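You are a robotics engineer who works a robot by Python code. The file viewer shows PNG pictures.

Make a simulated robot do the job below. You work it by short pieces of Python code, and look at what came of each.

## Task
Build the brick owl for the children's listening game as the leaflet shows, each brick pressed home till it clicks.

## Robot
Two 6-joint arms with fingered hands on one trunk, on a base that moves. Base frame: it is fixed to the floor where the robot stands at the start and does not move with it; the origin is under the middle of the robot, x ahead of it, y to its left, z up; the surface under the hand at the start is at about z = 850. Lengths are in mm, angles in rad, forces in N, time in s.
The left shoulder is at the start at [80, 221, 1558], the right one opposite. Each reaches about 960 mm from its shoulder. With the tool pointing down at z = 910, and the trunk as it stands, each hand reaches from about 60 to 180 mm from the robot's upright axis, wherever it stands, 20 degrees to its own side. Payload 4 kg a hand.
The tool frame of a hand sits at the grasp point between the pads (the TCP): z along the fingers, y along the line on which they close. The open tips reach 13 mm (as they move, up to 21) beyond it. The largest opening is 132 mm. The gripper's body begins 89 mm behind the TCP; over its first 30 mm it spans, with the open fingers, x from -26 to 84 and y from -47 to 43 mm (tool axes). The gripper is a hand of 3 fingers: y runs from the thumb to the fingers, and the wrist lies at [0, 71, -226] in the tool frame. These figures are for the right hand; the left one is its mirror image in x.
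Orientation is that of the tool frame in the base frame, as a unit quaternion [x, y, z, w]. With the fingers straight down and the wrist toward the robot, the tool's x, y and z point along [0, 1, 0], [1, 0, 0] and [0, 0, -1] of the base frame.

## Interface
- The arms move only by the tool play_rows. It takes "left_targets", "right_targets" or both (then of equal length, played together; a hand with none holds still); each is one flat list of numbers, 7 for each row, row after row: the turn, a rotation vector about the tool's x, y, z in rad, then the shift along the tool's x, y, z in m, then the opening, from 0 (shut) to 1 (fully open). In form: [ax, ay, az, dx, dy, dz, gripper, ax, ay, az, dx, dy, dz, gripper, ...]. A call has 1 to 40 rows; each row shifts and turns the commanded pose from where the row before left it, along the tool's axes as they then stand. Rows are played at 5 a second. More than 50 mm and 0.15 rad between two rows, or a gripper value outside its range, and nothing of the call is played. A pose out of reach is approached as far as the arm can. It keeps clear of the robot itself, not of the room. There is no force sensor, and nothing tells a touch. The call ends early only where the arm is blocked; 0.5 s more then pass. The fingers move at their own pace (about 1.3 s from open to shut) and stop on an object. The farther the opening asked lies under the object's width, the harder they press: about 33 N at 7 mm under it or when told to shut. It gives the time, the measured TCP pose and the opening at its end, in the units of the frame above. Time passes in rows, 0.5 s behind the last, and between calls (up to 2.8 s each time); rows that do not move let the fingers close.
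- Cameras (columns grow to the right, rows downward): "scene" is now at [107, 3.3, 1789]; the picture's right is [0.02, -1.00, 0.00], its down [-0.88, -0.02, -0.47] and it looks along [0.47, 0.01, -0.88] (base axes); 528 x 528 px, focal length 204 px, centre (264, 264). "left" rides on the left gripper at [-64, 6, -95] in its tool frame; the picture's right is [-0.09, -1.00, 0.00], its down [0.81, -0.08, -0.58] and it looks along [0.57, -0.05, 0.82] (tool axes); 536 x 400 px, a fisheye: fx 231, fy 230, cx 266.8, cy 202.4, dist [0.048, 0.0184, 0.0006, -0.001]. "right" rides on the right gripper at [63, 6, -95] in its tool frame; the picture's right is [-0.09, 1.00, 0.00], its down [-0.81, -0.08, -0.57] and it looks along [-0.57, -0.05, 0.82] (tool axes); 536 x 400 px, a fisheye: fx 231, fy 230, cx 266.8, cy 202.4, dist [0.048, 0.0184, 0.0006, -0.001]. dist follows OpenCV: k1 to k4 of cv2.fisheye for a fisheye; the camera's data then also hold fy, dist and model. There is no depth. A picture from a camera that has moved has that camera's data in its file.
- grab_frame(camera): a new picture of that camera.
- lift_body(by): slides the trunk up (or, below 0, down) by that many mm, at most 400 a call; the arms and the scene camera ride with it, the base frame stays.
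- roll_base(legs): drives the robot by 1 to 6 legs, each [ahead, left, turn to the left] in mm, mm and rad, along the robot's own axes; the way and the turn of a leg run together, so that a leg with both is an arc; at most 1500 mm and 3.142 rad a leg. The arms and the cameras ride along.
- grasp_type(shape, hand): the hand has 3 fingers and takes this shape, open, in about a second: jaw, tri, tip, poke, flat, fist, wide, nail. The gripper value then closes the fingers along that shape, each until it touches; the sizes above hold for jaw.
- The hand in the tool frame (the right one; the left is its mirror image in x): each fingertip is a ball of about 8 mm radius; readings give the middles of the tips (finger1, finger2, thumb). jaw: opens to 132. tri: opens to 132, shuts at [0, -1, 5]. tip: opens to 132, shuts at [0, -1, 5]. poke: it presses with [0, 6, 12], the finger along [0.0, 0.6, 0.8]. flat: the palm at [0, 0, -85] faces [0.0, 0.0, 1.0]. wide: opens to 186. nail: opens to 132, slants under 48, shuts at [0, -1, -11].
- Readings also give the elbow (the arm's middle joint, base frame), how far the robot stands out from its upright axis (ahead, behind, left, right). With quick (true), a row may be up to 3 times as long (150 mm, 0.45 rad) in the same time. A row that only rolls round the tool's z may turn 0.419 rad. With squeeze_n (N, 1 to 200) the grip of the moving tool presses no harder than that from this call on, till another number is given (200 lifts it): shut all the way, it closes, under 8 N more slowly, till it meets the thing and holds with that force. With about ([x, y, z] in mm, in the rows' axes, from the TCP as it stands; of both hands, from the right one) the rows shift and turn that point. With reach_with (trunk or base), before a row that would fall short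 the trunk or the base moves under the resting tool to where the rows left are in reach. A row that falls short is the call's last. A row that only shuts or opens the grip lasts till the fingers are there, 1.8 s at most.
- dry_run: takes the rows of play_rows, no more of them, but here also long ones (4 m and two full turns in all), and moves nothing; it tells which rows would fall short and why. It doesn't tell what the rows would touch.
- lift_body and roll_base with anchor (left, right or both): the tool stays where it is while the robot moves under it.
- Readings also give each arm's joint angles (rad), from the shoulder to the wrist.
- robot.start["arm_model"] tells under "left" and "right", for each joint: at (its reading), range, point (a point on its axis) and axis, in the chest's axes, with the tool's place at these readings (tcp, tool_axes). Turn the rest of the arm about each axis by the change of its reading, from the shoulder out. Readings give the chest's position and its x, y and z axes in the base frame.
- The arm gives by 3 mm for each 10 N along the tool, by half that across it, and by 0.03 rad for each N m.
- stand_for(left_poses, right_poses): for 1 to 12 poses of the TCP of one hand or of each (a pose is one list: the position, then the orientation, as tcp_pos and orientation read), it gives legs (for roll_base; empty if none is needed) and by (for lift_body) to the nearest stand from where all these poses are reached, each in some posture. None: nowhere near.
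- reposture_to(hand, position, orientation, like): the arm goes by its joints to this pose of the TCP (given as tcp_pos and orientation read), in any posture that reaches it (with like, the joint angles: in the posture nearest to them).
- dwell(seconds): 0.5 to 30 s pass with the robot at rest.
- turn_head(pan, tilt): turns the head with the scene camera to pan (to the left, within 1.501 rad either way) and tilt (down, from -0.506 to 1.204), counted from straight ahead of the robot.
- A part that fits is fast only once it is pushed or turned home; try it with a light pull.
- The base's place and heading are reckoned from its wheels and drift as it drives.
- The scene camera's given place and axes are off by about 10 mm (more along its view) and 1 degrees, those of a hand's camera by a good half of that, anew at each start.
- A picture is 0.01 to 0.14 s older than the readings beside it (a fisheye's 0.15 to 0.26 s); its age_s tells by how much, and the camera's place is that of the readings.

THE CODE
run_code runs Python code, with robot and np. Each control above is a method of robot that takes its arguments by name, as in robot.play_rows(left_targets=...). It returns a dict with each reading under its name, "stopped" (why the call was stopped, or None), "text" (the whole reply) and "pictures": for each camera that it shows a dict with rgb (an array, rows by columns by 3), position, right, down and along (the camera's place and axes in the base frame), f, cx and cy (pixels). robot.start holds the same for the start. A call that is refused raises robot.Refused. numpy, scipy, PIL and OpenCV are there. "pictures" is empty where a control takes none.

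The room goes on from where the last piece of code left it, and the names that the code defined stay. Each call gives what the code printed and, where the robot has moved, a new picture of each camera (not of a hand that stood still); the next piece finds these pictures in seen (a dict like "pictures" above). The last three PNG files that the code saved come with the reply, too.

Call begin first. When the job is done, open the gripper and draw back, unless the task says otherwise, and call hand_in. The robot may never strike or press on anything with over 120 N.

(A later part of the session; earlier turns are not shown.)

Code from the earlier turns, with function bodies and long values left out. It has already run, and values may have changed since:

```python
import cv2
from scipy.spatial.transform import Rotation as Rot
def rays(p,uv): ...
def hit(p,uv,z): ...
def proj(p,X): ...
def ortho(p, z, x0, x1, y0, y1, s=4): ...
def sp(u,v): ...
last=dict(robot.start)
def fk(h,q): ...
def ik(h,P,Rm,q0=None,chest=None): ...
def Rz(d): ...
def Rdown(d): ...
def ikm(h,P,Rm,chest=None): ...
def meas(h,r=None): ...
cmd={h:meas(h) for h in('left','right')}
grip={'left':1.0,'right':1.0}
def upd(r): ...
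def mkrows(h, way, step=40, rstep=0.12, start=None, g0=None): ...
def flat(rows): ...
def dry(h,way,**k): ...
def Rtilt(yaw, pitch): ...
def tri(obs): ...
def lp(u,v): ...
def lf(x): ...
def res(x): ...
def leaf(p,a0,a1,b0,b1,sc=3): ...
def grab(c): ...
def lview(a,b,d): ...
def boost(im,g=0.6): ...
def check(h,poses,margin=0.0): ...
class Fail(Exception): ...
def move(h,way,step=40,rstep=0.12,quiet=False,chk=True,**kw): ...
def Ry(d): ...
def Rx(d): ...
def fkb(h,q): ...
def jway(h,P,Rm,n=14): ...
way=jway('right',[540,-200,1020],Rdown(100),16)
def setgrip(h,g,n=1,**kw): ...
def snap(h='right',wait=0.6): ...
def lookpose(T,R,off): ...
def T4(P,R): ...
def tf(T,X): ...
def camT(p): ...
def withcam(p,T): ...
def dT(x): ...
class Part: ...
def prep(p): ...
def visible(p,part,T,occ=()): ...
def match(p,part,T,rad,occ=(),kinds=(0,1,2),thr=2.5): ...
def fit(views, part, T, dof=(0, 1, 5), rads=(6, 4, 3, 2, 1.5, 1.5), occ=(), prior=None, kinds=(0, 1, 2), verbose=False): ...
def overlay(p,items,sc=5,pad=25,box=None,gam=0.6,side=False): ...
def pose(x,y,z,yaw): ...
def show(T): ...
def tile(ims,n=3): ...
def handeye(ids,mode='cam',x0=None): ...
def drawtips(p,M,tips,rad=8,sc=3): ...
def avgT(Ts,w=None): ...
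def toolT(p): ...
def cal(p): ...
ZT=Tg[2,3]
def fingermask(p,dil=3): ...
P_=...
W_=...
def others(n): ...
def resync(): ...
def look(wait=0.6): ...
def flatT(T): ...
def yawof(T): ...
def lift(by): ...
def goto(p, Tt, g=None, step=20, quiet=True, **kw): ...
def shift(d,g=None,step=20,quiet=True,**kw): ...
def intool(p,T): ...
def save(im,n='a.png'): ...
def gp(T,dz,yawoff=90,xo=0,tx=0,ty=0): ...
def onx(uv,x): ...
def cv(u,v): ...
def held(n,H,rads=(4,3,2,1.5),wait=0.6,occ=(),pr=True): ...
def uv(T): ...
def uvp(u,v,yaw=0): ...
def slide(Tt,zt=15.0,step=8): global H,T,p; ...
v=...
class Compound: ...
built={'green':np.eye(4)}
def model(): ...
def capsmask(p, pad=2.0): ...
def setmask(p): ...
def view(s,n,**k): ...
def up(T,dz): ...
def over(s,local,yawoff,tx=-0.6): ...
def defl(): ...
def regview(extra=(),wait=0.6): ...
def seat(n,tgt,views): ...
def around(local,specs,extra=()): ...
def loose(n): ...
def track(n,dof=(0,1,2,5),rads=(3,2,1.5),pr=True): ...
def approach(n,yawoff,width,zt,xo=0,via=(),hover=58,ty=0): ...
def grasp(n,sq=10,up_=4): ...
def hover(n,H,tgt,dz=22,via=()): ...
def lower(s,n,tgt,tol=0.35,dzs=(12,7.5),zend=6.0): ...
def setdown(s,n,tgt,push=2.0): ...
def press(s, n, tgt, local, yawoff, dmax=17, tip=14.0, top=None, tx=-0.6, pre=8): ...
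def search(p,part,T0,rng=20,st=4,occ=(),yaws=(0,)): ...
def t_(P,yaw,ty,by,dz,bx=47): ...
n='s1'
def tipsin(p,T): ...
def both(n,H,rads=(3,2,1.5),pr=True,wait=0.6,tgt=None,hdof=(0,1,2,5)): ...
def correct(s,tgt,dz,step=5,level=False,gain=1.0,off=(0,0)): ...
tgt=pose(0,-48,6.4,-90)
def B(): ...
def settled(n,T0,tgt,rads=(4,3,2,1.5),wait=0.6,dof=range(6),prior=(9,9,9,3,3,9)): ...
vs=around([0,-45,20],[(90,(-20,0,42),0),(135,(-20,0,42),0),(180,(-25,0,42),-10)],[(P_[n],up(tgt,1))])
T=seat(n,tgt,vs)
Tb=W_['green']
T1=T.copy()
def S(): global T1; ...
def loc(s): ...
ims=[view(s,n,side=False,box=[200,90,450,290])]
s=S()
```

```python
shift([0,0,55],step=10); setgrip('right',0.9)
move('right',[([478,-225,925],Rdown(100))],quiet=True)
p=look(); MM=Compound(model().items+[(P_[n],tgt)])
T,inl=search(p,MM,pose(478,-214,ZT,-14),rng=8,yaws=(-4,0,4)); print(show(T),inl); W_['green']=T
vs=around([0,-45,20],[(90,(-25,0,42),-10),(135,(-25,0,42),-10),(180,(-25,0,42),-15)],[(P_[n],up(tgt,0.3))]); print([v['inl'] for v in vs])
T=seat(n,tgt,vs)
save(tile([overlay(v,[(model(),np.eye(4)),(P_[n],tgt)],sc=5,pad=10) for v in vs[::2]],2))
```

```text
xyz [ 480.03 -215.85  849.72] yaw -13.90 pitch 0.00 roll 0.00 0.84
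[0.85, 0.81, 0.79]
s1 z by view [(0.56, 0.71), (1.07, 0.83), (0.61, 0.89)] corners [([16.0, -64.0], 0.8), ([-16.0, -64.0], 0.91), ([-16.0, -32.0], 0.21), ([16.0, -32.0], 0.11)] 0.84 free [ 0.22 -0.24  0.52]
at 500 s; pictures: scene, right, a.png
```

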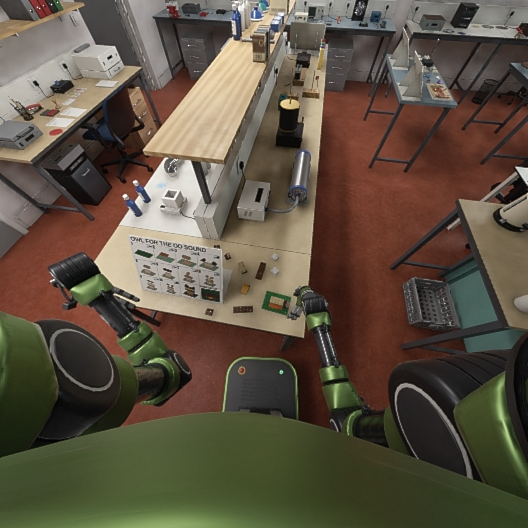

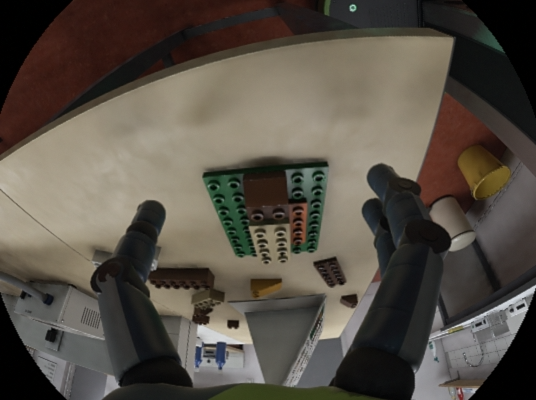

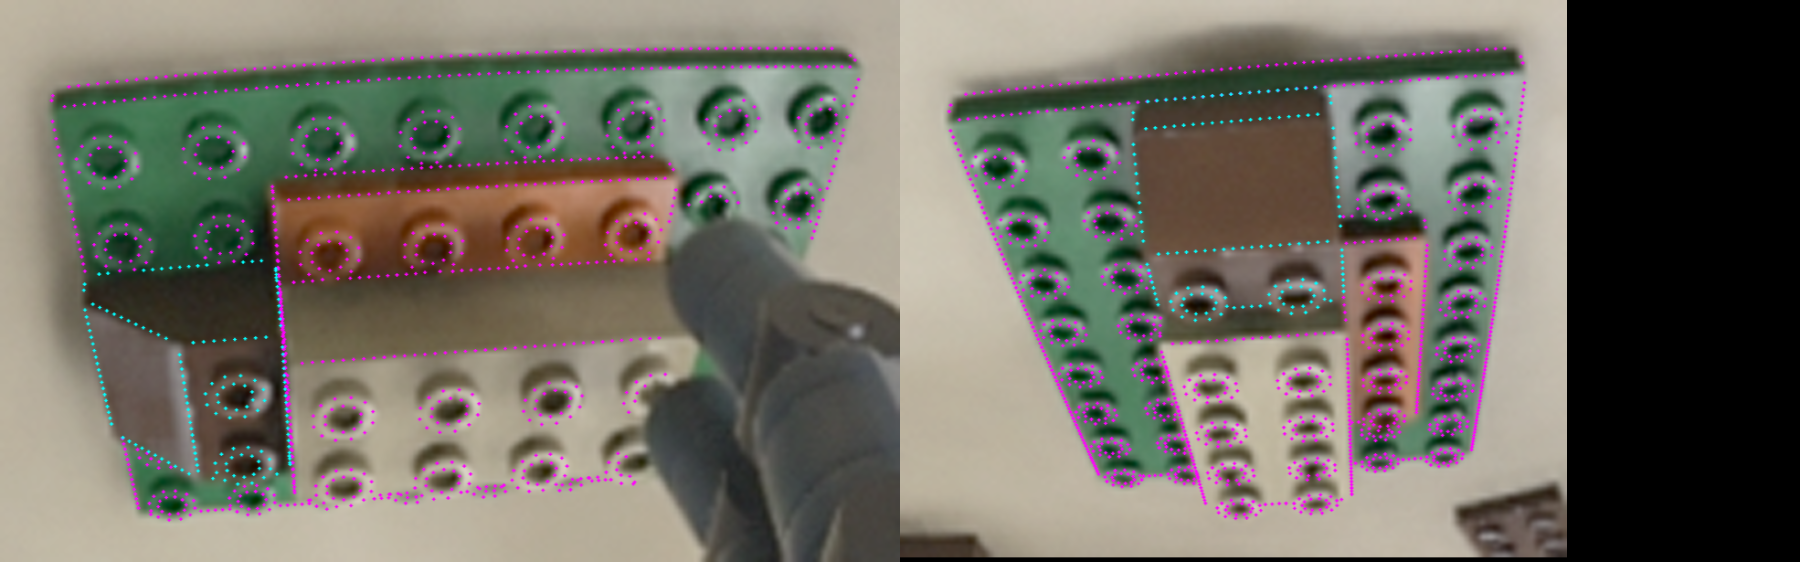

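```python
Tb=W_['green']; y0=yawof(Tb)
move('right',[(tf(Tb,[0,-90,80]),Rdown(y0+180)@Ry(-30))],quiet=True)
upd(robot.grasp_type(shape='wide',hand='right')); grip['right']=1.0
way=[(tf(Tb,[0,-70,70]),Rdown(y0+180)@Ry(-55)),(tf(Tb,[0,-30,36]),Rdown(y0+180)@Ry(-55))]
print(check('right',mkrows('right',way)[1]))
move('right',way,step=15)
def look(wait=0.6):
    p=cal(snap('right',wait)); return setmask(p)
v=regview([(P_[n],tgt)]); print(v['inl'],v['position'])
save(overlay(v,[(model(),np.eye(4)),(P_[n],tgt)],sc=7,pad=10,gam=0.5)); 
A=proj(v,[[50,-64,0],[-50,-64,40]]); print(A)
save(cv2.resize(boost(v['rgb'][int(A[:,1].min())-5:int(A[:,1].max())+5,int(A[:,0].min()):int(A[:,0].max())],0.45),None,fx=7,fy=7,interpolation=cv2.INTER_CUBIC)[::-1,::-1],'b.png')
```

```text
Traceback (most recent call last):
  File "code76", line 3, in <module>
    move('right',[(tf(Tb,[0,-90,80]),Rdown(y0+180)@Ry(-30))],quiet=True)
    ~~~~^^^^^^^^^^^^^^^^^^^^^^^^^^^^^^^^^^^^^^^^^^^^^^^^^^^^^^^^^^^^^^^^
  File "code12", line 12, in move
    if w>1.5: raise Fail('unreachable %.1f %s'%(w,q))
              ^^^^^^^^^^^^^^^^^^^^^^^^^^^^^^^^^^^^^^^
Fail: unreachable 3.6 [ 0.08 -0.34  0.    1.78  0.42 -0.68 -3.  ]
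at 500 s; pictures: none, as the robot has not moved
```

```python
for yo in(170,160,150,140):
    way=[(tf(Tb,[0,-70,85]),Rdown(y0+yo)@Ry(-15)),(tf(Tb,[0,-70,70]),Rdown(y0+yo)@Ry(-55)),(tf(Tb,[0,-35,40]),Rdown(y0+yo)@Ry(-55))]
    w,q=check('right',mkrows('right',way)[1]); print(yo,w,q)
    if w<0.1 and abs(q[6])<2.85: break
move('right',way[:1],quiet=True)
upd(robot.grasp_type(shape='wide',hand='right')); grip['right']=1.0
move('right',way[1:],step=15)
v=regview([(P_[n],tgt)]); print(v['inl'],v['position'])
def pin(v,target,fov=40,size=(1500,800)):
    # upright pinhole view from the same camera place
    c=v['position']; a=np.array(target,float)-c; a/=np.linalg.norm(a); r=np.cross(a,[0,0,1]); r/=np.linalg.norm(r); d=np.cross(a,r)
    f=size[0]/2/np.tan(np.radians(fov/2)); U,V=np.meshgrid(np.arange(size[0])-size[0]/2,np.arange(size[1])-size[1]/2)
    X=c+a*100+(U[...,None]*r+V[...,None]*d)*100/f
    m=proj(v,X.reshape(-1,3)).reshape(size[1],size[0],2).astype(np.float32)
    q=dict(position=c,right=r,down=d,along=a,f=f,cx=size[0]/2,cy=size[1]/2)
    return cv2.remap(boost(v['rgb'],0.5),m[...,0],m[...,1],cv2.INTER_CUBIC),q
def pinover(v,target,items,fov=50,size=(1200,700)):
    im,q=pin(v,target,fov,size); o=im.copy()
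    for i,(pt,T) in enumerate(items):
        vis=visible(v,pt,T,items[:i]+items[i+1:])&(pt.K==0)
        for u,w in proj(q,tf(T,pt.X[vis])): cv2.circle(o,(int(round(u)),int(round(w))),2,[(255,0,255),(0,255,255)][i%2],-1)
    return np.vstack([im,o])
save(pinover(v,[0,-50,15],[(model(),np.eye(4)),(P_[n],tgt)]))
```

```text
170 30.776196531456062 [-0.04 -0.33  0.    1.51  0.86 -0.26 -3.  ]
160 13.167998462698677 [-0.1  -0.37  0.    1.48  0.96 -0.06 -3.  ]
150 1.2708372799255983e-11 [-0.22 -0.39  0.    1.46 -1.73 -0.19 -0.16]
!!! time_s: 504.7
left_tcp_pos: [383.9, 368.1, 1152.5]
left_orientation: [0.991, -0.131, 0.002, -0.003]
left_gripper_width: 183.8
left_shape: wide
left_fingertips: [[-11.4, 100.8, -11.5], [12.3, 101.1, -12.2], [0.0, -101.7, -13.6]]
left_joint angles: [0.766, -0.012, 0.0, 2.229, -0.342, -1.587, -2.712]
left_elbow: [148.3, 92.2, 1202.3]
right_tcp_pos: [464.0, -282.9, 919.9]
right_orientation: [-0.347, 0.816, 0.18, 0.426]
right_gripper_width: 184.5
right_shape: wide
right_fingertips: [[11.8, 103.3, -12.7], [-11.8, 98.9, -11.3], [-0.8, -103.4, -15.3]]
right_joint angles: [-0.023, -0.468, 0.0, 1.611, -0.4, -0.026, -1.59]
right_elbow: [-11.4, -373.8, 1223.6]
right hand out of reach, approached as far as the arm can: row 7 (row 7: the arm can't take that pose from this posture; short by 8.0 mm and 0.0 rad)
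right joints allow a turn about the tool's z of: [6.283, -2.793]
trunk travel left (down, up): [-831.0, 9.0]
robot x, y, heading: [47.6, -151.4, -0.003]
stands out: [500.0, 290.0, 633.0, 293.0]
chest position: [45.8, -148.9, 1577.2]
chest axes: [[1.0, -0.0045, -0.0009], [0.0045, 1.0, -0.0005], [0.0009, 0.0005, 1.0]]
head pan, tilt: [0.021, 1.082]
Traceback (most recent call last):
  File "code77", line 8, in <module>
    move('right',way[1:],step=15)
    ~~~~^^^^^^^^^^^^^^^^^^^^^^^^^
  File "code12", line 18, in move
    print('!!!',r['text']); raise Fail('stopped')
                            ^^^^^^^^^^^^^^^^^^^^^
Fail: stopped
at 505 s; pictures: scene, right
```

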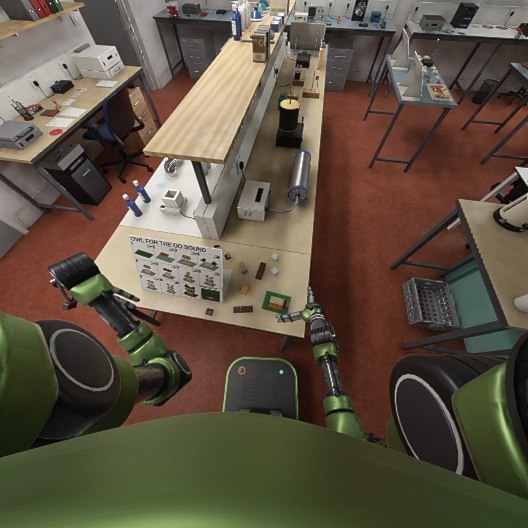

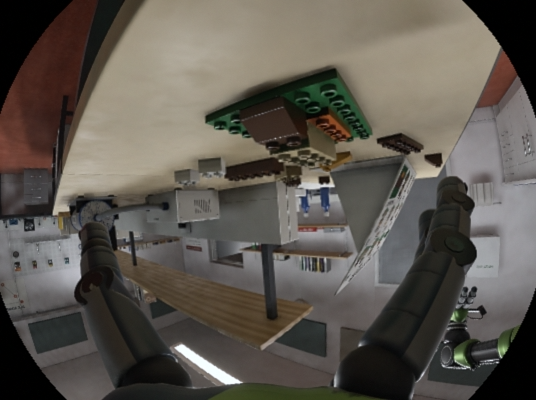

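```python
def check(h,poses,margin=0.0):
    q=np.array(last[h+'_joint angles']); worst=0
    for P,R in poses:
        q1,e=ik(h,P,R,q); worst=max(worst,e,5.0 if np.abs(q1-q).max()>0.6 else 0); q=q1
    return worst,q
way=[(tf(Tb,[0,-70,70]),Rdown(y0+130)@Ry(-54)),(tf(Tb,[12,-40,42]),Rdown(y0+130)@Ry(-54))]
print(check('right',mkrows('right',way,15,0.05)[1]))
move('right',way,step=15,rstep=0.05)
v=regview([(P_[n],tgt)]); print(v['inl'],v['position'])
def pin(v,target,fov=40,size=(1500,800)):
    c=v['position']; a=np.array(target,float)-c; a/=np.linalg.norm(a); r=np.cross(a,[0,0,1]); r/=np.linalg.norm(r); d=np.cross(a,r)
    f=size[0]/2/np.tan(np.radians(fov/2)); U,V=np.meshgrid(np.arange(size[0])-size[0]/2,np.arange(size[1])-size[1]/2)
    X=c+a*100+(U[...,None]*r+V[...,None]*d)*100/f
    m=proj(v,X.reshape(-1,3)).reshape(size[1],size[0],2).astype(np.float32)
    q=dict(position=c,right=r,down=d,along=a,f=f,cx=size[0]/2,cy=size[1]/2)
    return cv2.remap(boost(v['rgb'],0.5),m[...,0],m[...,1],cv2.INTER_CUBIC),q
def pinover(v,target,items,fov=50,size=(1200,700)):
    im,q=pin(v,target,fov,size); o=im.copy()
    for i,(pt,T) in enumerate(items):
        vis=visible(v,pt,T,items[:i]+items[i+1:])&(pt.K==0)
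        for u,w in proj(q,tf(T,pt.X[vis])): cv2.circle(o,(int(round(u)),int(round(w))),2,[(255,0,255),(0,255,255)][i%2],-1)
    return np.vstack([im,o])
T=seat(n,tgt,[v]+vs)
save(pinover(v,[-8,-40,15],[(model(),np.eye(4)),(P_[n],tgt)],fov=55))
```

```text
(5.0, array([-0.53, -0.36,  0.  ,  1.46, -1.36, -0.78, -0.23]))
Traceback (most recent call last):
  File "code78", line 9, in <module>
    move('right',way,step=15,rstep=0.05)
    ~~~~^^^^^^^^^^^^^^^^^^^^^^^^^^^^^^^^
  File "code12", line 12, in move
    if w>1.5: raise Fail('unreachable %.1f %s'%(w,q))
              ^^^^^^^^^^^^^^^^^^^^^^^^^^^^^^^^^^^^^^^
Fail: unreachable 5.0 [-0.53 -0.36  0.    1.46 -1.36 -0.78 -0.23]
at 505 s; pictures: none, as the robot has not moved
```

```python
def jway(h,P,Rm,n=14,seed=None):
    q0=np.array(last[h+'_joint angles']); q1,e=ikm(h,P,Rm) if seed is None else ik(h,P,Rm,seed); print(q1,e)
    P0,R0_=fkb(h,q0); dP=cmd[h][0]-P0; dR=Rot.from_matrix(cmd[h][1]@R0_.T).as_rotvec()
    return [(fkb(h,q0+(q1-q0)*t)[0]+dP*(1-t),Rot.from_rotvec(dR*(1-t)).as_matrix()@fkb(h,q0+(q1-q0)*t)[1]) for t in np.linspace(0,1,n+1)[1:]]
w1=jway('right',*way[0],n=20,seed=[-0.4,-0.4,0,1.5,-1.3,-0.7,-0.4])
print(np.array([w[0] for w in w1])[::3]); dry('right',w1)
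```

```text
[-0.45 -0.46  0.    1.62 -1.32 -0.72 -0.33] 3.0723622052741116e-13
[[ 460.02 -278.65  915.37]
 [ 449.91 -270.27  903.35]
 [ 443.44 -267.58  894.46]
 [ 441.31 -269.22  889.78]
 [ 443.73 -273.6   890.52]
 [ 450.27 -278.89  897.89]
 [ 459.83 -283.14  912.9 ]]
rows 20 my ik worst 0.0 [-0.45 -0.46  0.    1.62 -1.32 -0.72 -0.33]
every row is in reach
right fingertips at the last pose, as now bent (base frame): [[402.0, -199.0, 917.0], [418.0, -196.0, 935.0], [498.0, -382.0, 928.0]]
at 505 s; pictures: scene
```

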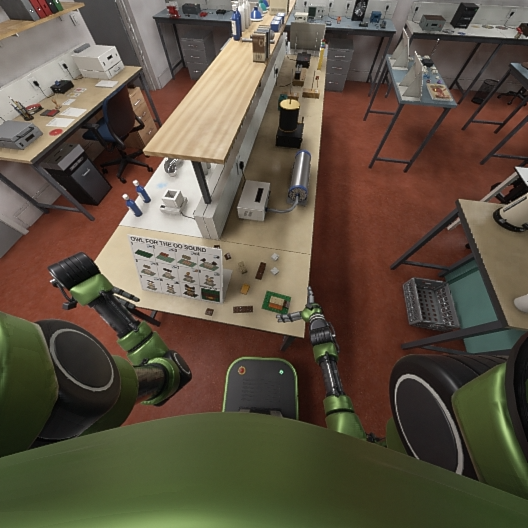

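```python
w2=[(cmd['right'][0],Rdown(y0+146)@Ry(-54))]
rows,poses,g=mkrows('right',w2,15,0.008); print(len(rows),check('right',poses))
t=robot.dry_run(right_targets=flat(rows))['text']; print(t)
if 'every row is in reach' in t:
    move('right',w2,rstep=0.008,chk=False); print(last['right_joint angles'])
    move('right',way,step=15,rstep=0.03); print(last['right_joint angles'])
    v=regview([(P_[n],tgt)]); print(v['inl'],v['position'])
    exec('''
def pin(v,target,fov=40,size=(1500,800)):
    c=v['position']; a=np.array(target,float)-c; a/=np.linalg.norm(a); r=np.cross(a,[0,0,1]); r/=np.linalg.norm(r); d=np.cross(a,r)
    f=size[0]/2/np.tan(np.radians(fov/2)); U,V=np.meshgrid(np.arange(size[0])-size[0]/2,np.arange(size[1])-size[1]/2)
    X=c+a*100+(U[...,None]*r+V[...,None]*d)*100/f
    m=proj(v,X.reshape(-1,3)).reshape(size[1],size[0],2).astype(np.float32)
    q=dict(position=c,right=r,down=d,along=a,f=f,cx=size[0]/2,cy=size[1]/2)
    return cv2.remap(boost(v['rgb'],0.5),m[...,0],m[...,1],cv2.INTER_CUBIC),q
def pinover(v,target,items,fov=50,size=(1200,700)):
    im,q=pin(v,target,fov,size); o=im.copy()
    for i,(pt,T) in enumerate(items):
        vis=visible(v,pt,T,items[:i]+items[i+1:])&(pt.K==0)
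        for u,w in proj(q,tf(T,pt.X[vis])): cv2.circle(o,(int(round(u)),int(round(w))),2,[(255,0,255),(0,255,255)][i%2],-1)
    return np.vstack([im,o])
''')
    T=seat(n,tgt,[v]+vs)
    save(pinover(v,[-8,-40,15],[(model(),np.eye(4)),(P_[n],tgt)],fov=55))
```

```text
10 (np.float64(6.58769585619408e-12), array([-0.12, -0.47,  0.  ,  1.62, -1.24, -0.18, -0.68]))
every row is in reach
right fingertips at the last pose, as now bent (base frame): [[382.0, -218.0, 917.0], [396.0, -211.0, 936.0], [524.0, -367.0, 929.0]]
right t 507.2 pos [ 463.9 -282.9  920.1] err [-0.1  0.   0.2] rot err(deg) [ 0.11 -0.02  0.17] w 184.5
[-0.113, -0.478, 0.0, 1.63, -1.239, -0.168, -0.689]
right t 510.2 pos [ 483.4 -258.3  891.5] err [ 1.1  -0.51 -0.22] rot err(deg) [ 0.04 -0.12  0.23] w 184.5
[-0.532, -0.365, 0.0, 1.463, -1.374, -0.775, -0.216]
0.74 [ -89.78 -113.4    41.76]
s1 z by view [(0.68, 0.61), (0.56, 0.71), (1.07, 0.83), (0.61, 0.89)] corners [([16.0, -64.0], 0.74), ([-16.0, -64.0], 0.92), ([-16.0, -32.0], 0.34), ([16.0, -32.0], 0.16)] 0.75 free [ 0.16 -0.27  0.57]
at 511 s; pictures: scene, right, a.png
```

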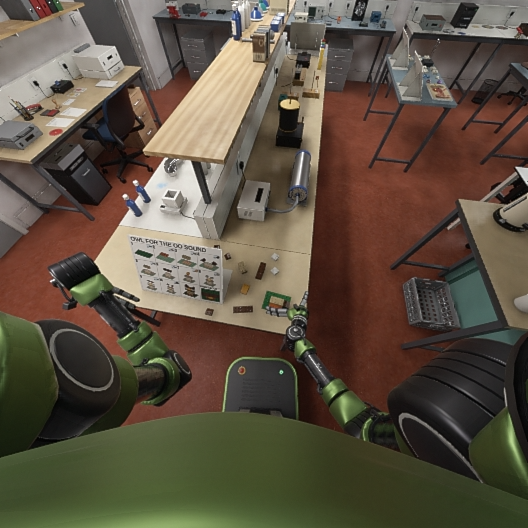

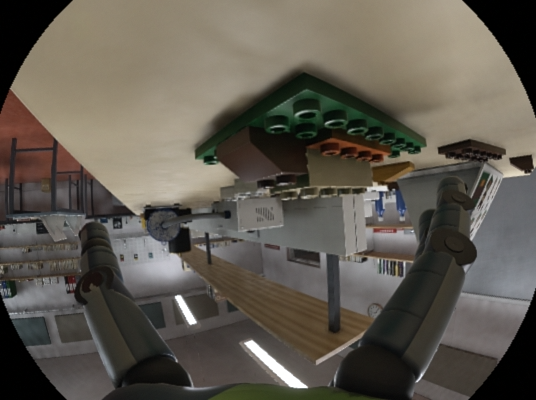

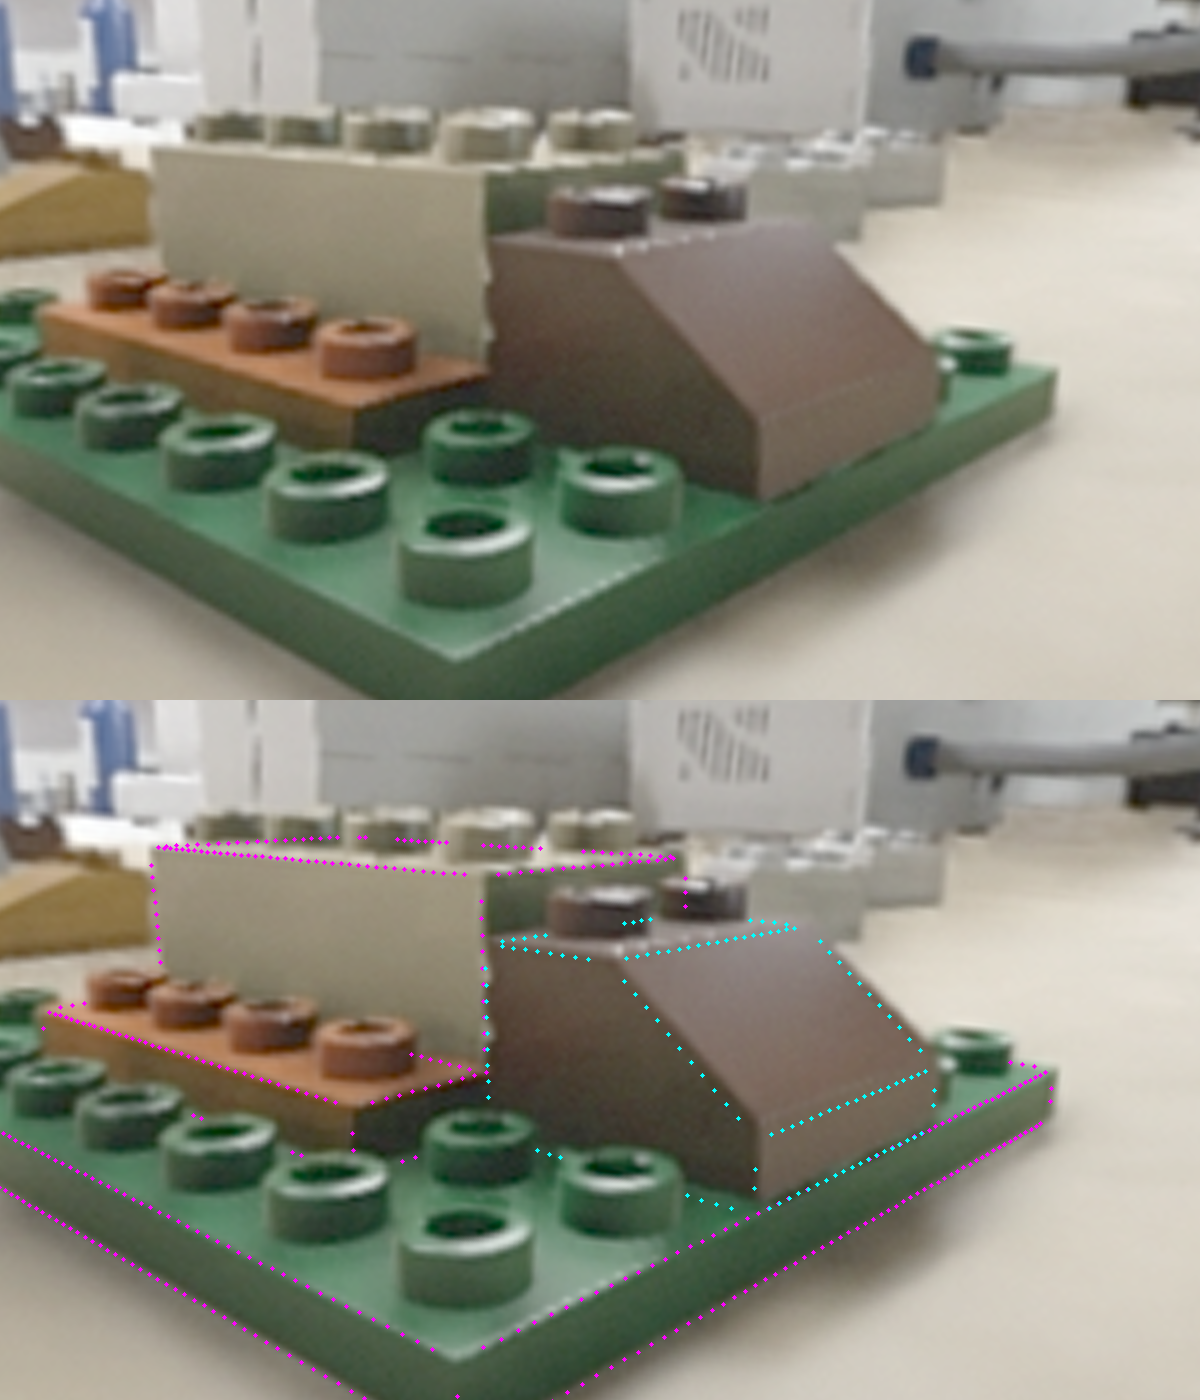

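```python
built['s1']=tgt
move('right',[(tf(Tb,[0,-70,90]),Rdown(y0+125)@Ry(-50)),(tf(Tb,[0,-70,110]),Rdown(y0+125))],step=20,rstep=0.08)
upd(robot.grasp_type(shape='jaw',hand='right')); grip['right']=1.0; upd(robot.dwell(seconds=0.5))
move('right',[([440,-300,950],Rdown(100),0.4)])
def drive(a,l,t=0):
    r=upd(robot.roll_base(legs=[[float(a),float(l),float(t)]])); print(r['stopped'],r['robot x, y, heading'])
    upd(robot.dwell(seconds=1.5)); resync()
def reloc(rng=0):
    p=look(); M=model()
    if rng: T,inl=search(p,M,W_['green'],rng=rng)
    else:
        T,i=fit([p],M,W_['green'],dof=(0,1,2,5),rads=(5,4,3,2,1.5)); inl=i['inl']
    print('green',show(T),inl)
    if inl<0.62: save(overlay(p,[(M,T)],sc=4)); raise Fail('reloc')
    D=T@np.linalg.inv(W_['green']); D[2,3]=0
    for k in W_: W_[k]=D@W_[k]
    return p
p=reloc()
drive(0,185)
p=reloc(4)
```

```text
right t 514.1 pos [ 462.7 -283.4  959.3] err [-0.69  0.59 -0.42] rot err(deg) [-0.11 -0.02  0.33] w 184.5
right t 516.4 pos [ 441.1 -300.8  950.6] err [ 1.1 -0.8  0.6] rot err(deg) [-0.23 -0.02  0.1 ] w 81.5
green xyz [ 480.9  -215.79  849.87] yaw -13.84 pitch 0.00 roll 0.00 0.78
None [42.3, 35.9, -0.006]
green xyz [ 480.62 -219.49  849.05] yaw -13.91 pitch 0.00 roll 0.00 0.85
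at 522 s; pictures: scene, right, left
```

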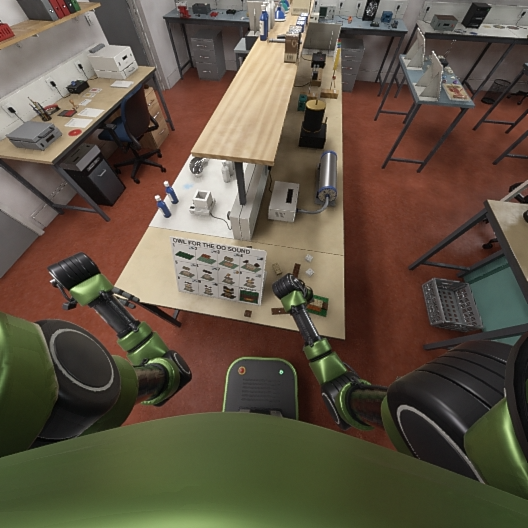

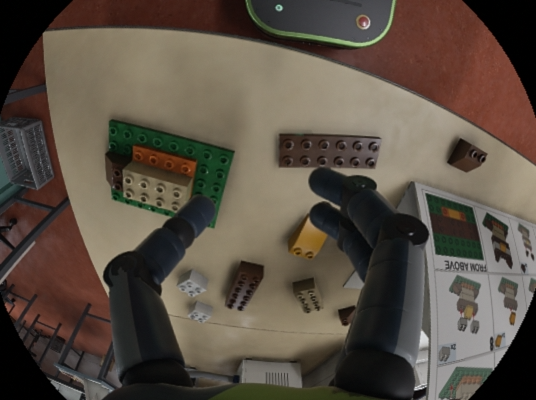

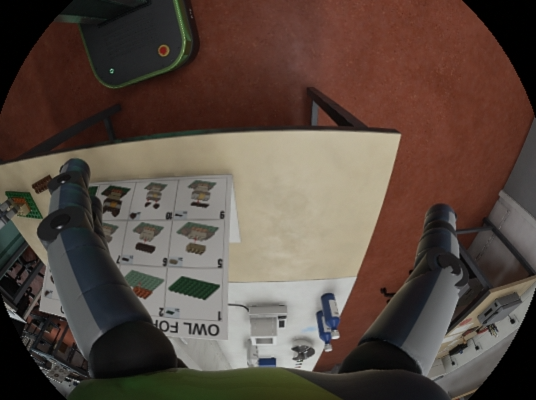

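```python
n='s4'
T,i=fit([p],P_[n],W_[n],dof=(0,1,2,5),rads=(4,3,2,1.5),prior=[20,20,1,1,1,30]); print(show(T),i['inl']); 
if i['inl']>0.7: W_[n]=T
W_[n][2,3]=ZT
p,T=approach(n,90,39,18.9,xo=0.8,via=[([415,-10,915],Rdown(90))],hover=52,ty=12)
print(tipsin(p,T),p['q'])
save(overlay(p,[(P_[n],T)],side=True,sc=5,pad=50))
```

```text
xyz [422.09 103.73 847.09] yaw -9.47 pitch 0.00 roll 0.00 0.97
s4 cmd z 901.4 xyz [423.66 102.24 849.11] yaw -9.80 pitch 0.00 roll 0.00 in tool [-12.86  -3.95  51.52] 0.175 0.8 178 w 37.9
s4 cmd z 888.3 xyz [423.04 100.23 849.07] yaw -9.97 pitch 0.00 roll 0.00 in tool [-10.05   0.14  39.31] 0.189 0.88 178 w 37.9
s4 cmd z 873.7 xyz [422.88 100.16 849.51] yaw -9.87 pitch 0.00 roll 0.00 in tool [-5.59 -0.79 24.42] 0.191 0.87 178 w 37.9
s4 cmd z 867.5 xyz [422.61 100.95 850.34] yaw -9.75 pitch 0.00 roll 0.00 in tool [-3.64  0.56 17.26] 0.225 0.82 178 w 37.9
[[  3.08  23.32  15.3 ]
 [ 26.56  23.3   10.3 ]
 [ 14.88 -24.7   13.27]] [-0.782, 0.442, 0.0, 0.742, -0.255, -1.852, -0.684]
at 528 s; pictures: scene, right, a.png
```

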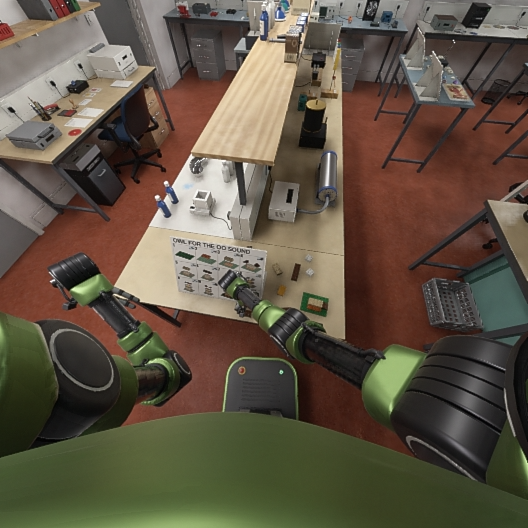

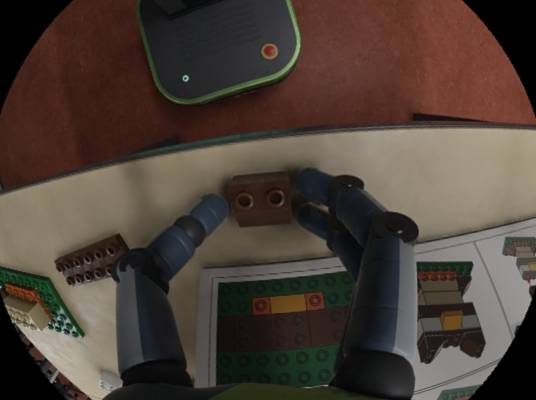

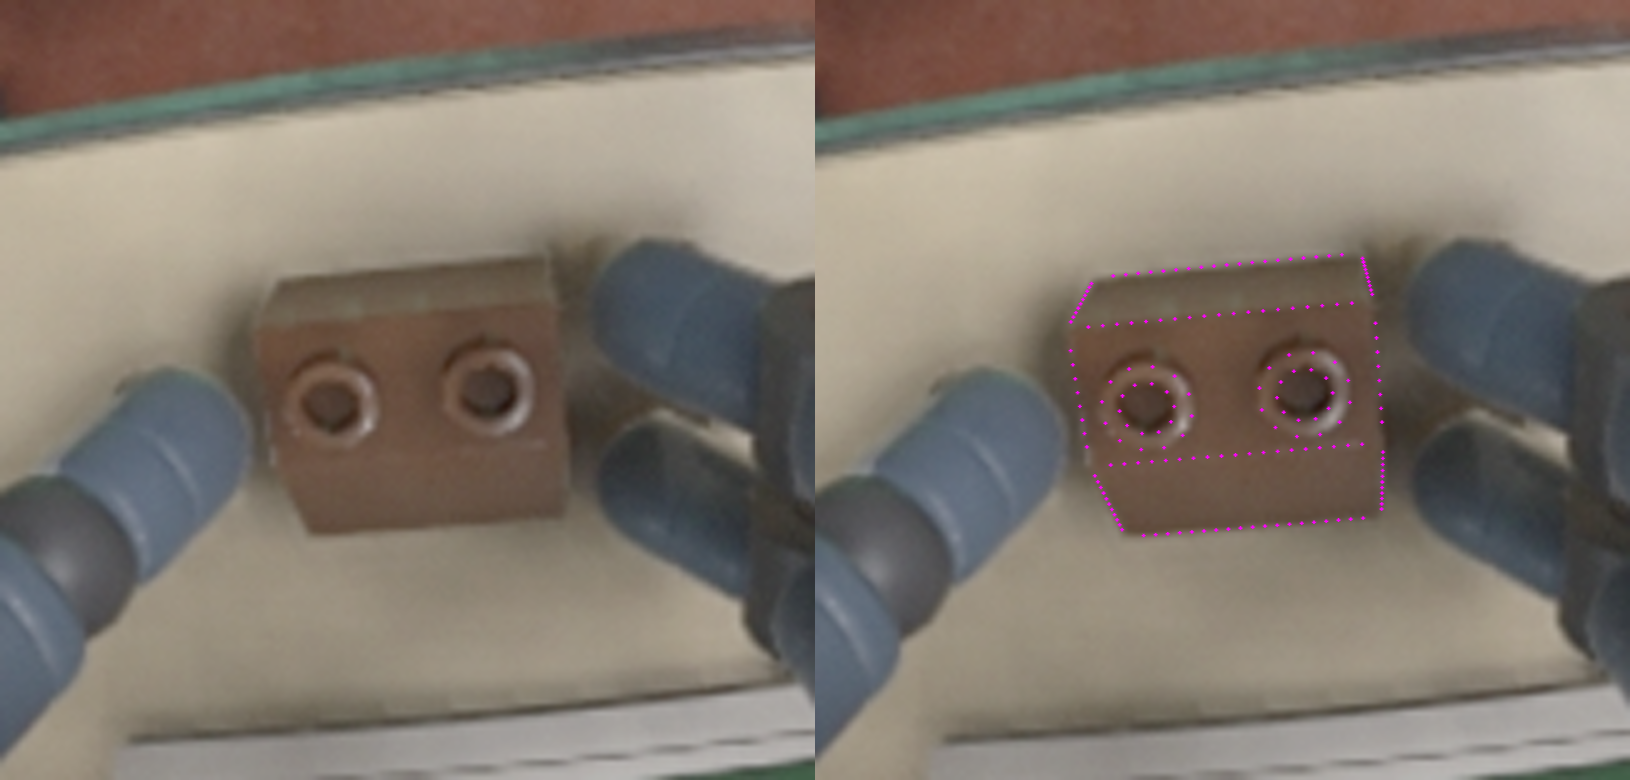

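```python
p,T,H=grasp(n,sq=6); H0=H.copy(); print(tipsin(p,p['tool']@H))
shift([-5,0,35],step=10)
tgt=pose(0,48,6.4,90)
s=hover(n,H,pose(0,3,0,0)@tgt,dz=42,via=[([410,-20,915],Rdown(90)@Ry(12))])
def B(): return both(n,H0,tgt=tgt,hdof=(0,1,5))
s=B(); print(s['p']['q'])
for dz in(31,16):
    correct(s,tgt,dz,step=4,off=(0,2.2)); s=B()
save(view(s,n,box=[150,40,380,270]))
```

```text
s4 cmd z 867.5 xyz [422.64 100.89 851.26] yaw -9.11 pitch 0.00 roll 0.00 in tool [-3.49  0.51 16.35] 0.215 0.83 140 w 28.7
t 531.4 xyz [423.03  99.96 854.85] yaw -9.23 pitch -0.81 roll -1.48 in tool [-4.17  0.   17.14] 0.192 0.83 w 28.7
[[  3.3   23.52  14.38]
 [ 26.77  23.24   9.39]
 [ 14.56 -24.62  12.36]]
Traceback (most recent call last):
  File "code83", line 5, in <module>
    s=hover(n,H,pose(0,3,0,0)@tgt,dz=42,via=[([410,-20,915],Rdown(90)@Ry(12))])
  File "code56", line 4, in hover
    move('right',list(via)+[(Tt[:3,3],Tt[:3,:3])],step=25,rstep=0.1,quiet=True)
    ~~~~^^^^^^^^^^^^^^^^^^^^^^^^^^^^^^^^^^^^^^^^^^^^^^^^^^^^^^^^^^^^^^^^^^^^^^^
  File "code12", line 12, in move
    if w>1.5: raise Fail('unreachable %.1f %s'%(w,q))
              ^^^^^^^^^^^^^^^^^^^^^^^^^^^^^^^^^^^^^^^
Fail: unreachable 5.3 [-0.26 -0.13  0.    1.61 -0.56 -1.01 -2.52]
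at 533 s; pictures: scene, right
```

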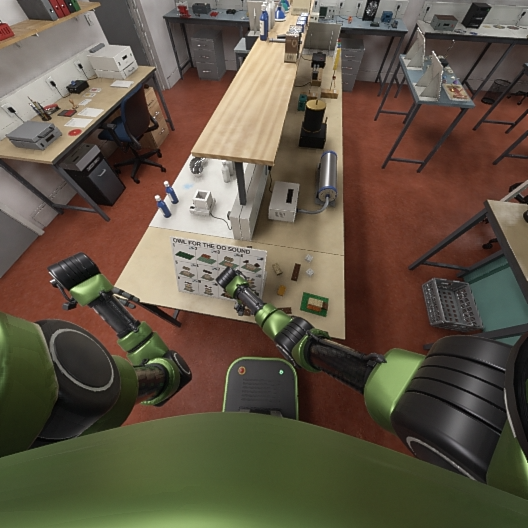

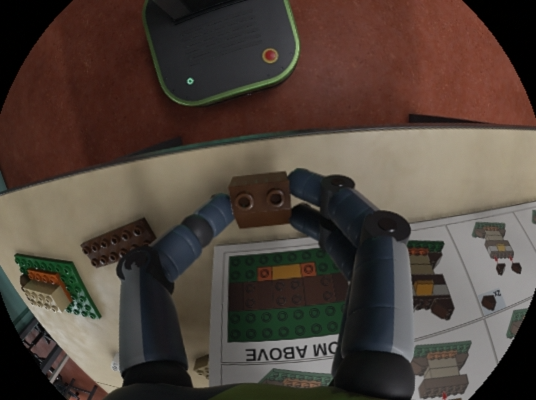

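```python
H0[:3,3]=[-3.9,0.3,17.4]
s=hover(n,H0,pose(0,3,0,0)@tgt,dz=42,via=[([412,40,900],Rdown(88)@Ry(4)),([410,-30,912],Rdown(105)@Ry(0))])
def B(): return both(n,H0,tgt=tgt,hdof=(0,1,5))
s=B(); print(s['p']['q'])
for dz in(31,16):
    correct(s,tgt,dz,step=4,off=(0,2.2)); s=B()
save(view(s,n,box=[150,40,380,270]))
```

```text
cmdz 915.7 err xyz [ 1.35  0.02 42.23] yaw -0.63 pitch -0.40 roll -0.17 | base [ 480.03 -220.73  849.41] -13.97 0.92 1328 | H [-4.37 -0.4  17.59] 0.87 134
cmdz 915.7 err xyz [ 1.25  3.   42.43] yaw -0.66 pitch -0.38 roll -0.20 | base [ 480.15 -220.7   849.42] -13.92 0.92 1328 | H [-4.19 -0.34 17.33] 0.9 134
[-0.262, -0.141, 0.0, 1.639, -0.564, -1.011, -2.52]
cmdz 904.2 err xyz [ 0.56  1.94 30.52] yaw -0.02 pitch -0.34 roll -0.28 | base [ 479.83 -219.25  849.97] -13.93 0.89 1265 | H [-4.16 -0.35 17.34] 0.9 134
cmdz 889.7 err xyz [ 1.08  2.61 16.4 ] yaw -0.42 pitch -0.30 roll -0.28 | base [ 479.42 -220.29  849.61] -13.93 0.89 1236 | H [-4.08 -0.39 17.35] 0.78 134
at 542 s; pictures: scene, right, a.png
```

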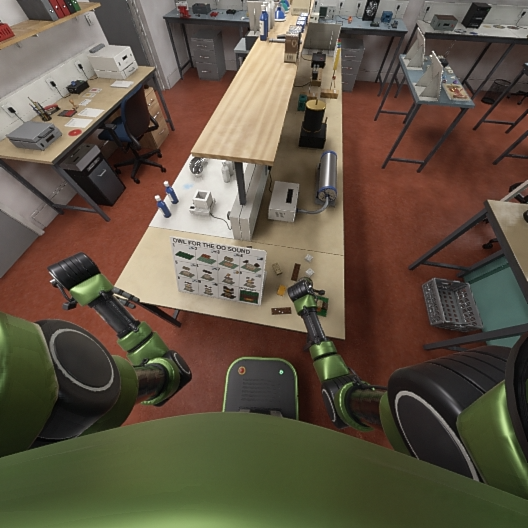

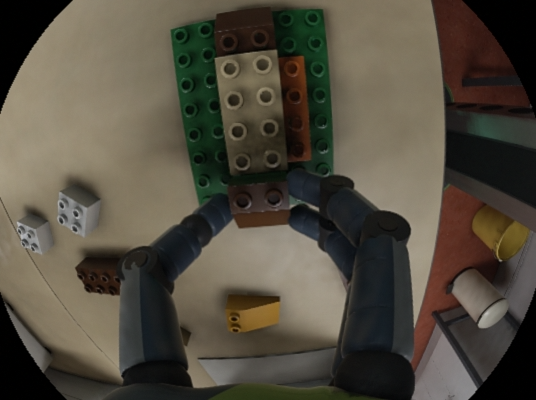

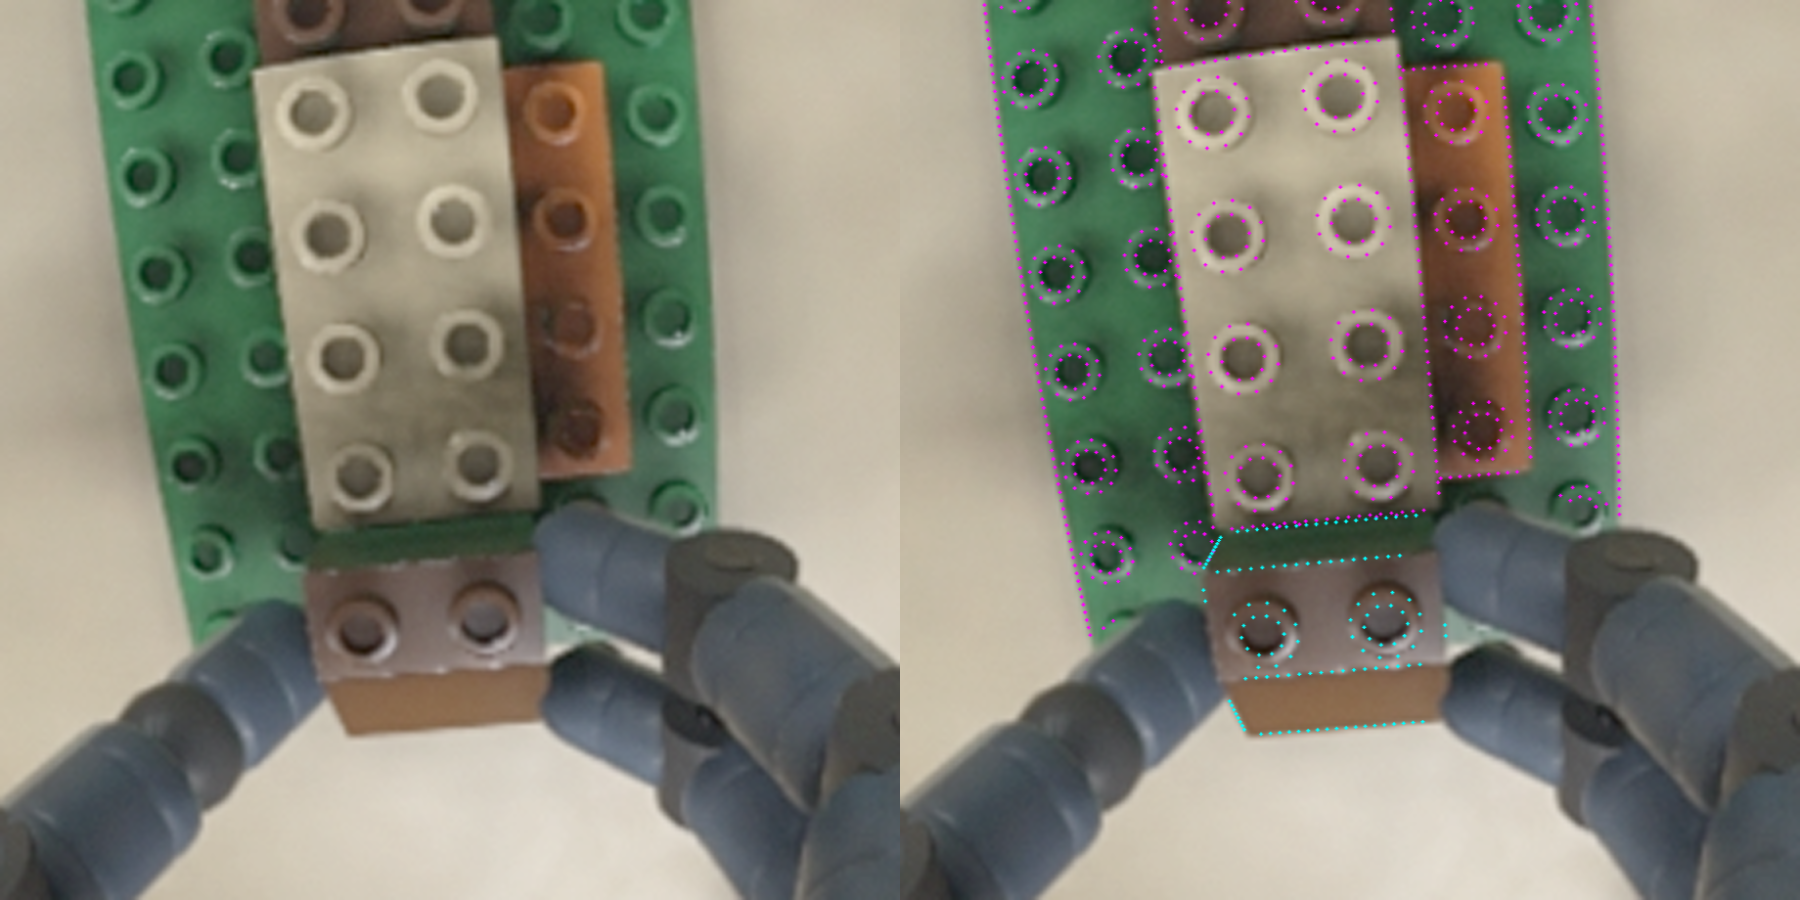

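```python
correct(s,tgt,9,step=3,off=(0,1.3)); s=B()
for k in range(5):
    correct(s,tgt,7,step=2,off=(0,0.15),gain=0.7); s=B()
    if np.abs(s['err'][:2,3]).max()<0.4: break
shift([0,0,-2],step=1); s=B()
shift([0,0,-1.3],step=1); s=B()
shift([0,0,-0.9],step=1); s=B(); print(defl())
if np.abs(s['err'][:2,3]).max()<0.8:
    setgrip('right',35/132)
    s=settled(n,up(tgt,3.9),tgt,dof=(0,1,5))
    shift([0,0,45],step=6)
    s=settled(n,up(tgt,3.9),tgt,dof=(0,1,5))
save(view(s,n,box=[150,20,380,250]))
```

```text
cmdz 882.3 err xyz [-1.14  1.01  8.98] yaw 0.17 pitch -0.25 roll -0.28 | base [ 479.58 -219.12  849.36] -13.88 0.9 1215 | H [-4.11 -0.04 17.35] 0.87 113
cmdz 880.3 err xyz [-1.3   0.94  6.84] yaw 0.10 pitch -0.22 roll -0.24 | base [ 480.04 -219.32  849.37] -13.91 0.9 1201 | H [-4.12 -0.04 17.35] 0.85 111
cmdz 880.5 err xyz [-0.23  0.73  7.26] yaw 0.16 pitch -0.26 roll -0.31 | base [ 479.94 -218.81  850.07] -13.94 0.89 1206 | H [-4.14 -0.05 17.34] 0.91 110
cmdz 880.2 err xyz [-0.18  0.3   6.83] yaw 0.58 pitch -0.25 roll -0.27 | base [ 479.91 -218.96  849.79] -13.94 0.89 1201 | H [-4.22 -0.04 17.33] 0.84 109
cmdz 878.2 err xyz [-0.12  0.03  5.01] yaw 0.25 pitch -0.23 roll -0.25 | base [ 480.15 -219.22  850.06] -13.88 0.89 1197 | H [-4.23 -0.07 17.33] 0.95 108
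cmdz 876.9 err xyz [0.02 0.23 3.34] yaw 0.11 pitch -0.21 roll -0.29 | base [ 480.19 -220.94  849.72] -13.92 0.89 1189 | H [-4.21 -0.04 17.33] 0.88 91
cmdz 876.0 err xyz [-0.05  0.59  3.  ] yaw 0.19 pitch -0.23 roll -0.33 | base [ 481.03 -221.07  850.1 ] -13.92 0.91 1189 | H [-4.21 -0.05 17.33] 0.92 109
1.6684696881857235
cmdz 876.0 err xyz [0.02 0.07 3.9 ] yaw -0.03 pitch 0.00 roll 0.00 | base [ 480.88 -220.93  850.01] -13.81 0.9 | H [-2.85  0.2  16.21] 0.93 101
cmdz 921.0 err xyz [0.2  0.21 3.9 ] yaw 0.29 pitch 0.00 roll 0.00 | base [ 479.33 -221.07  849.71] -13.36 0.93 | H [-12.8   -0.85  60.57] 0.94 139
at 555 s; pictures: scene, right, a.png
```

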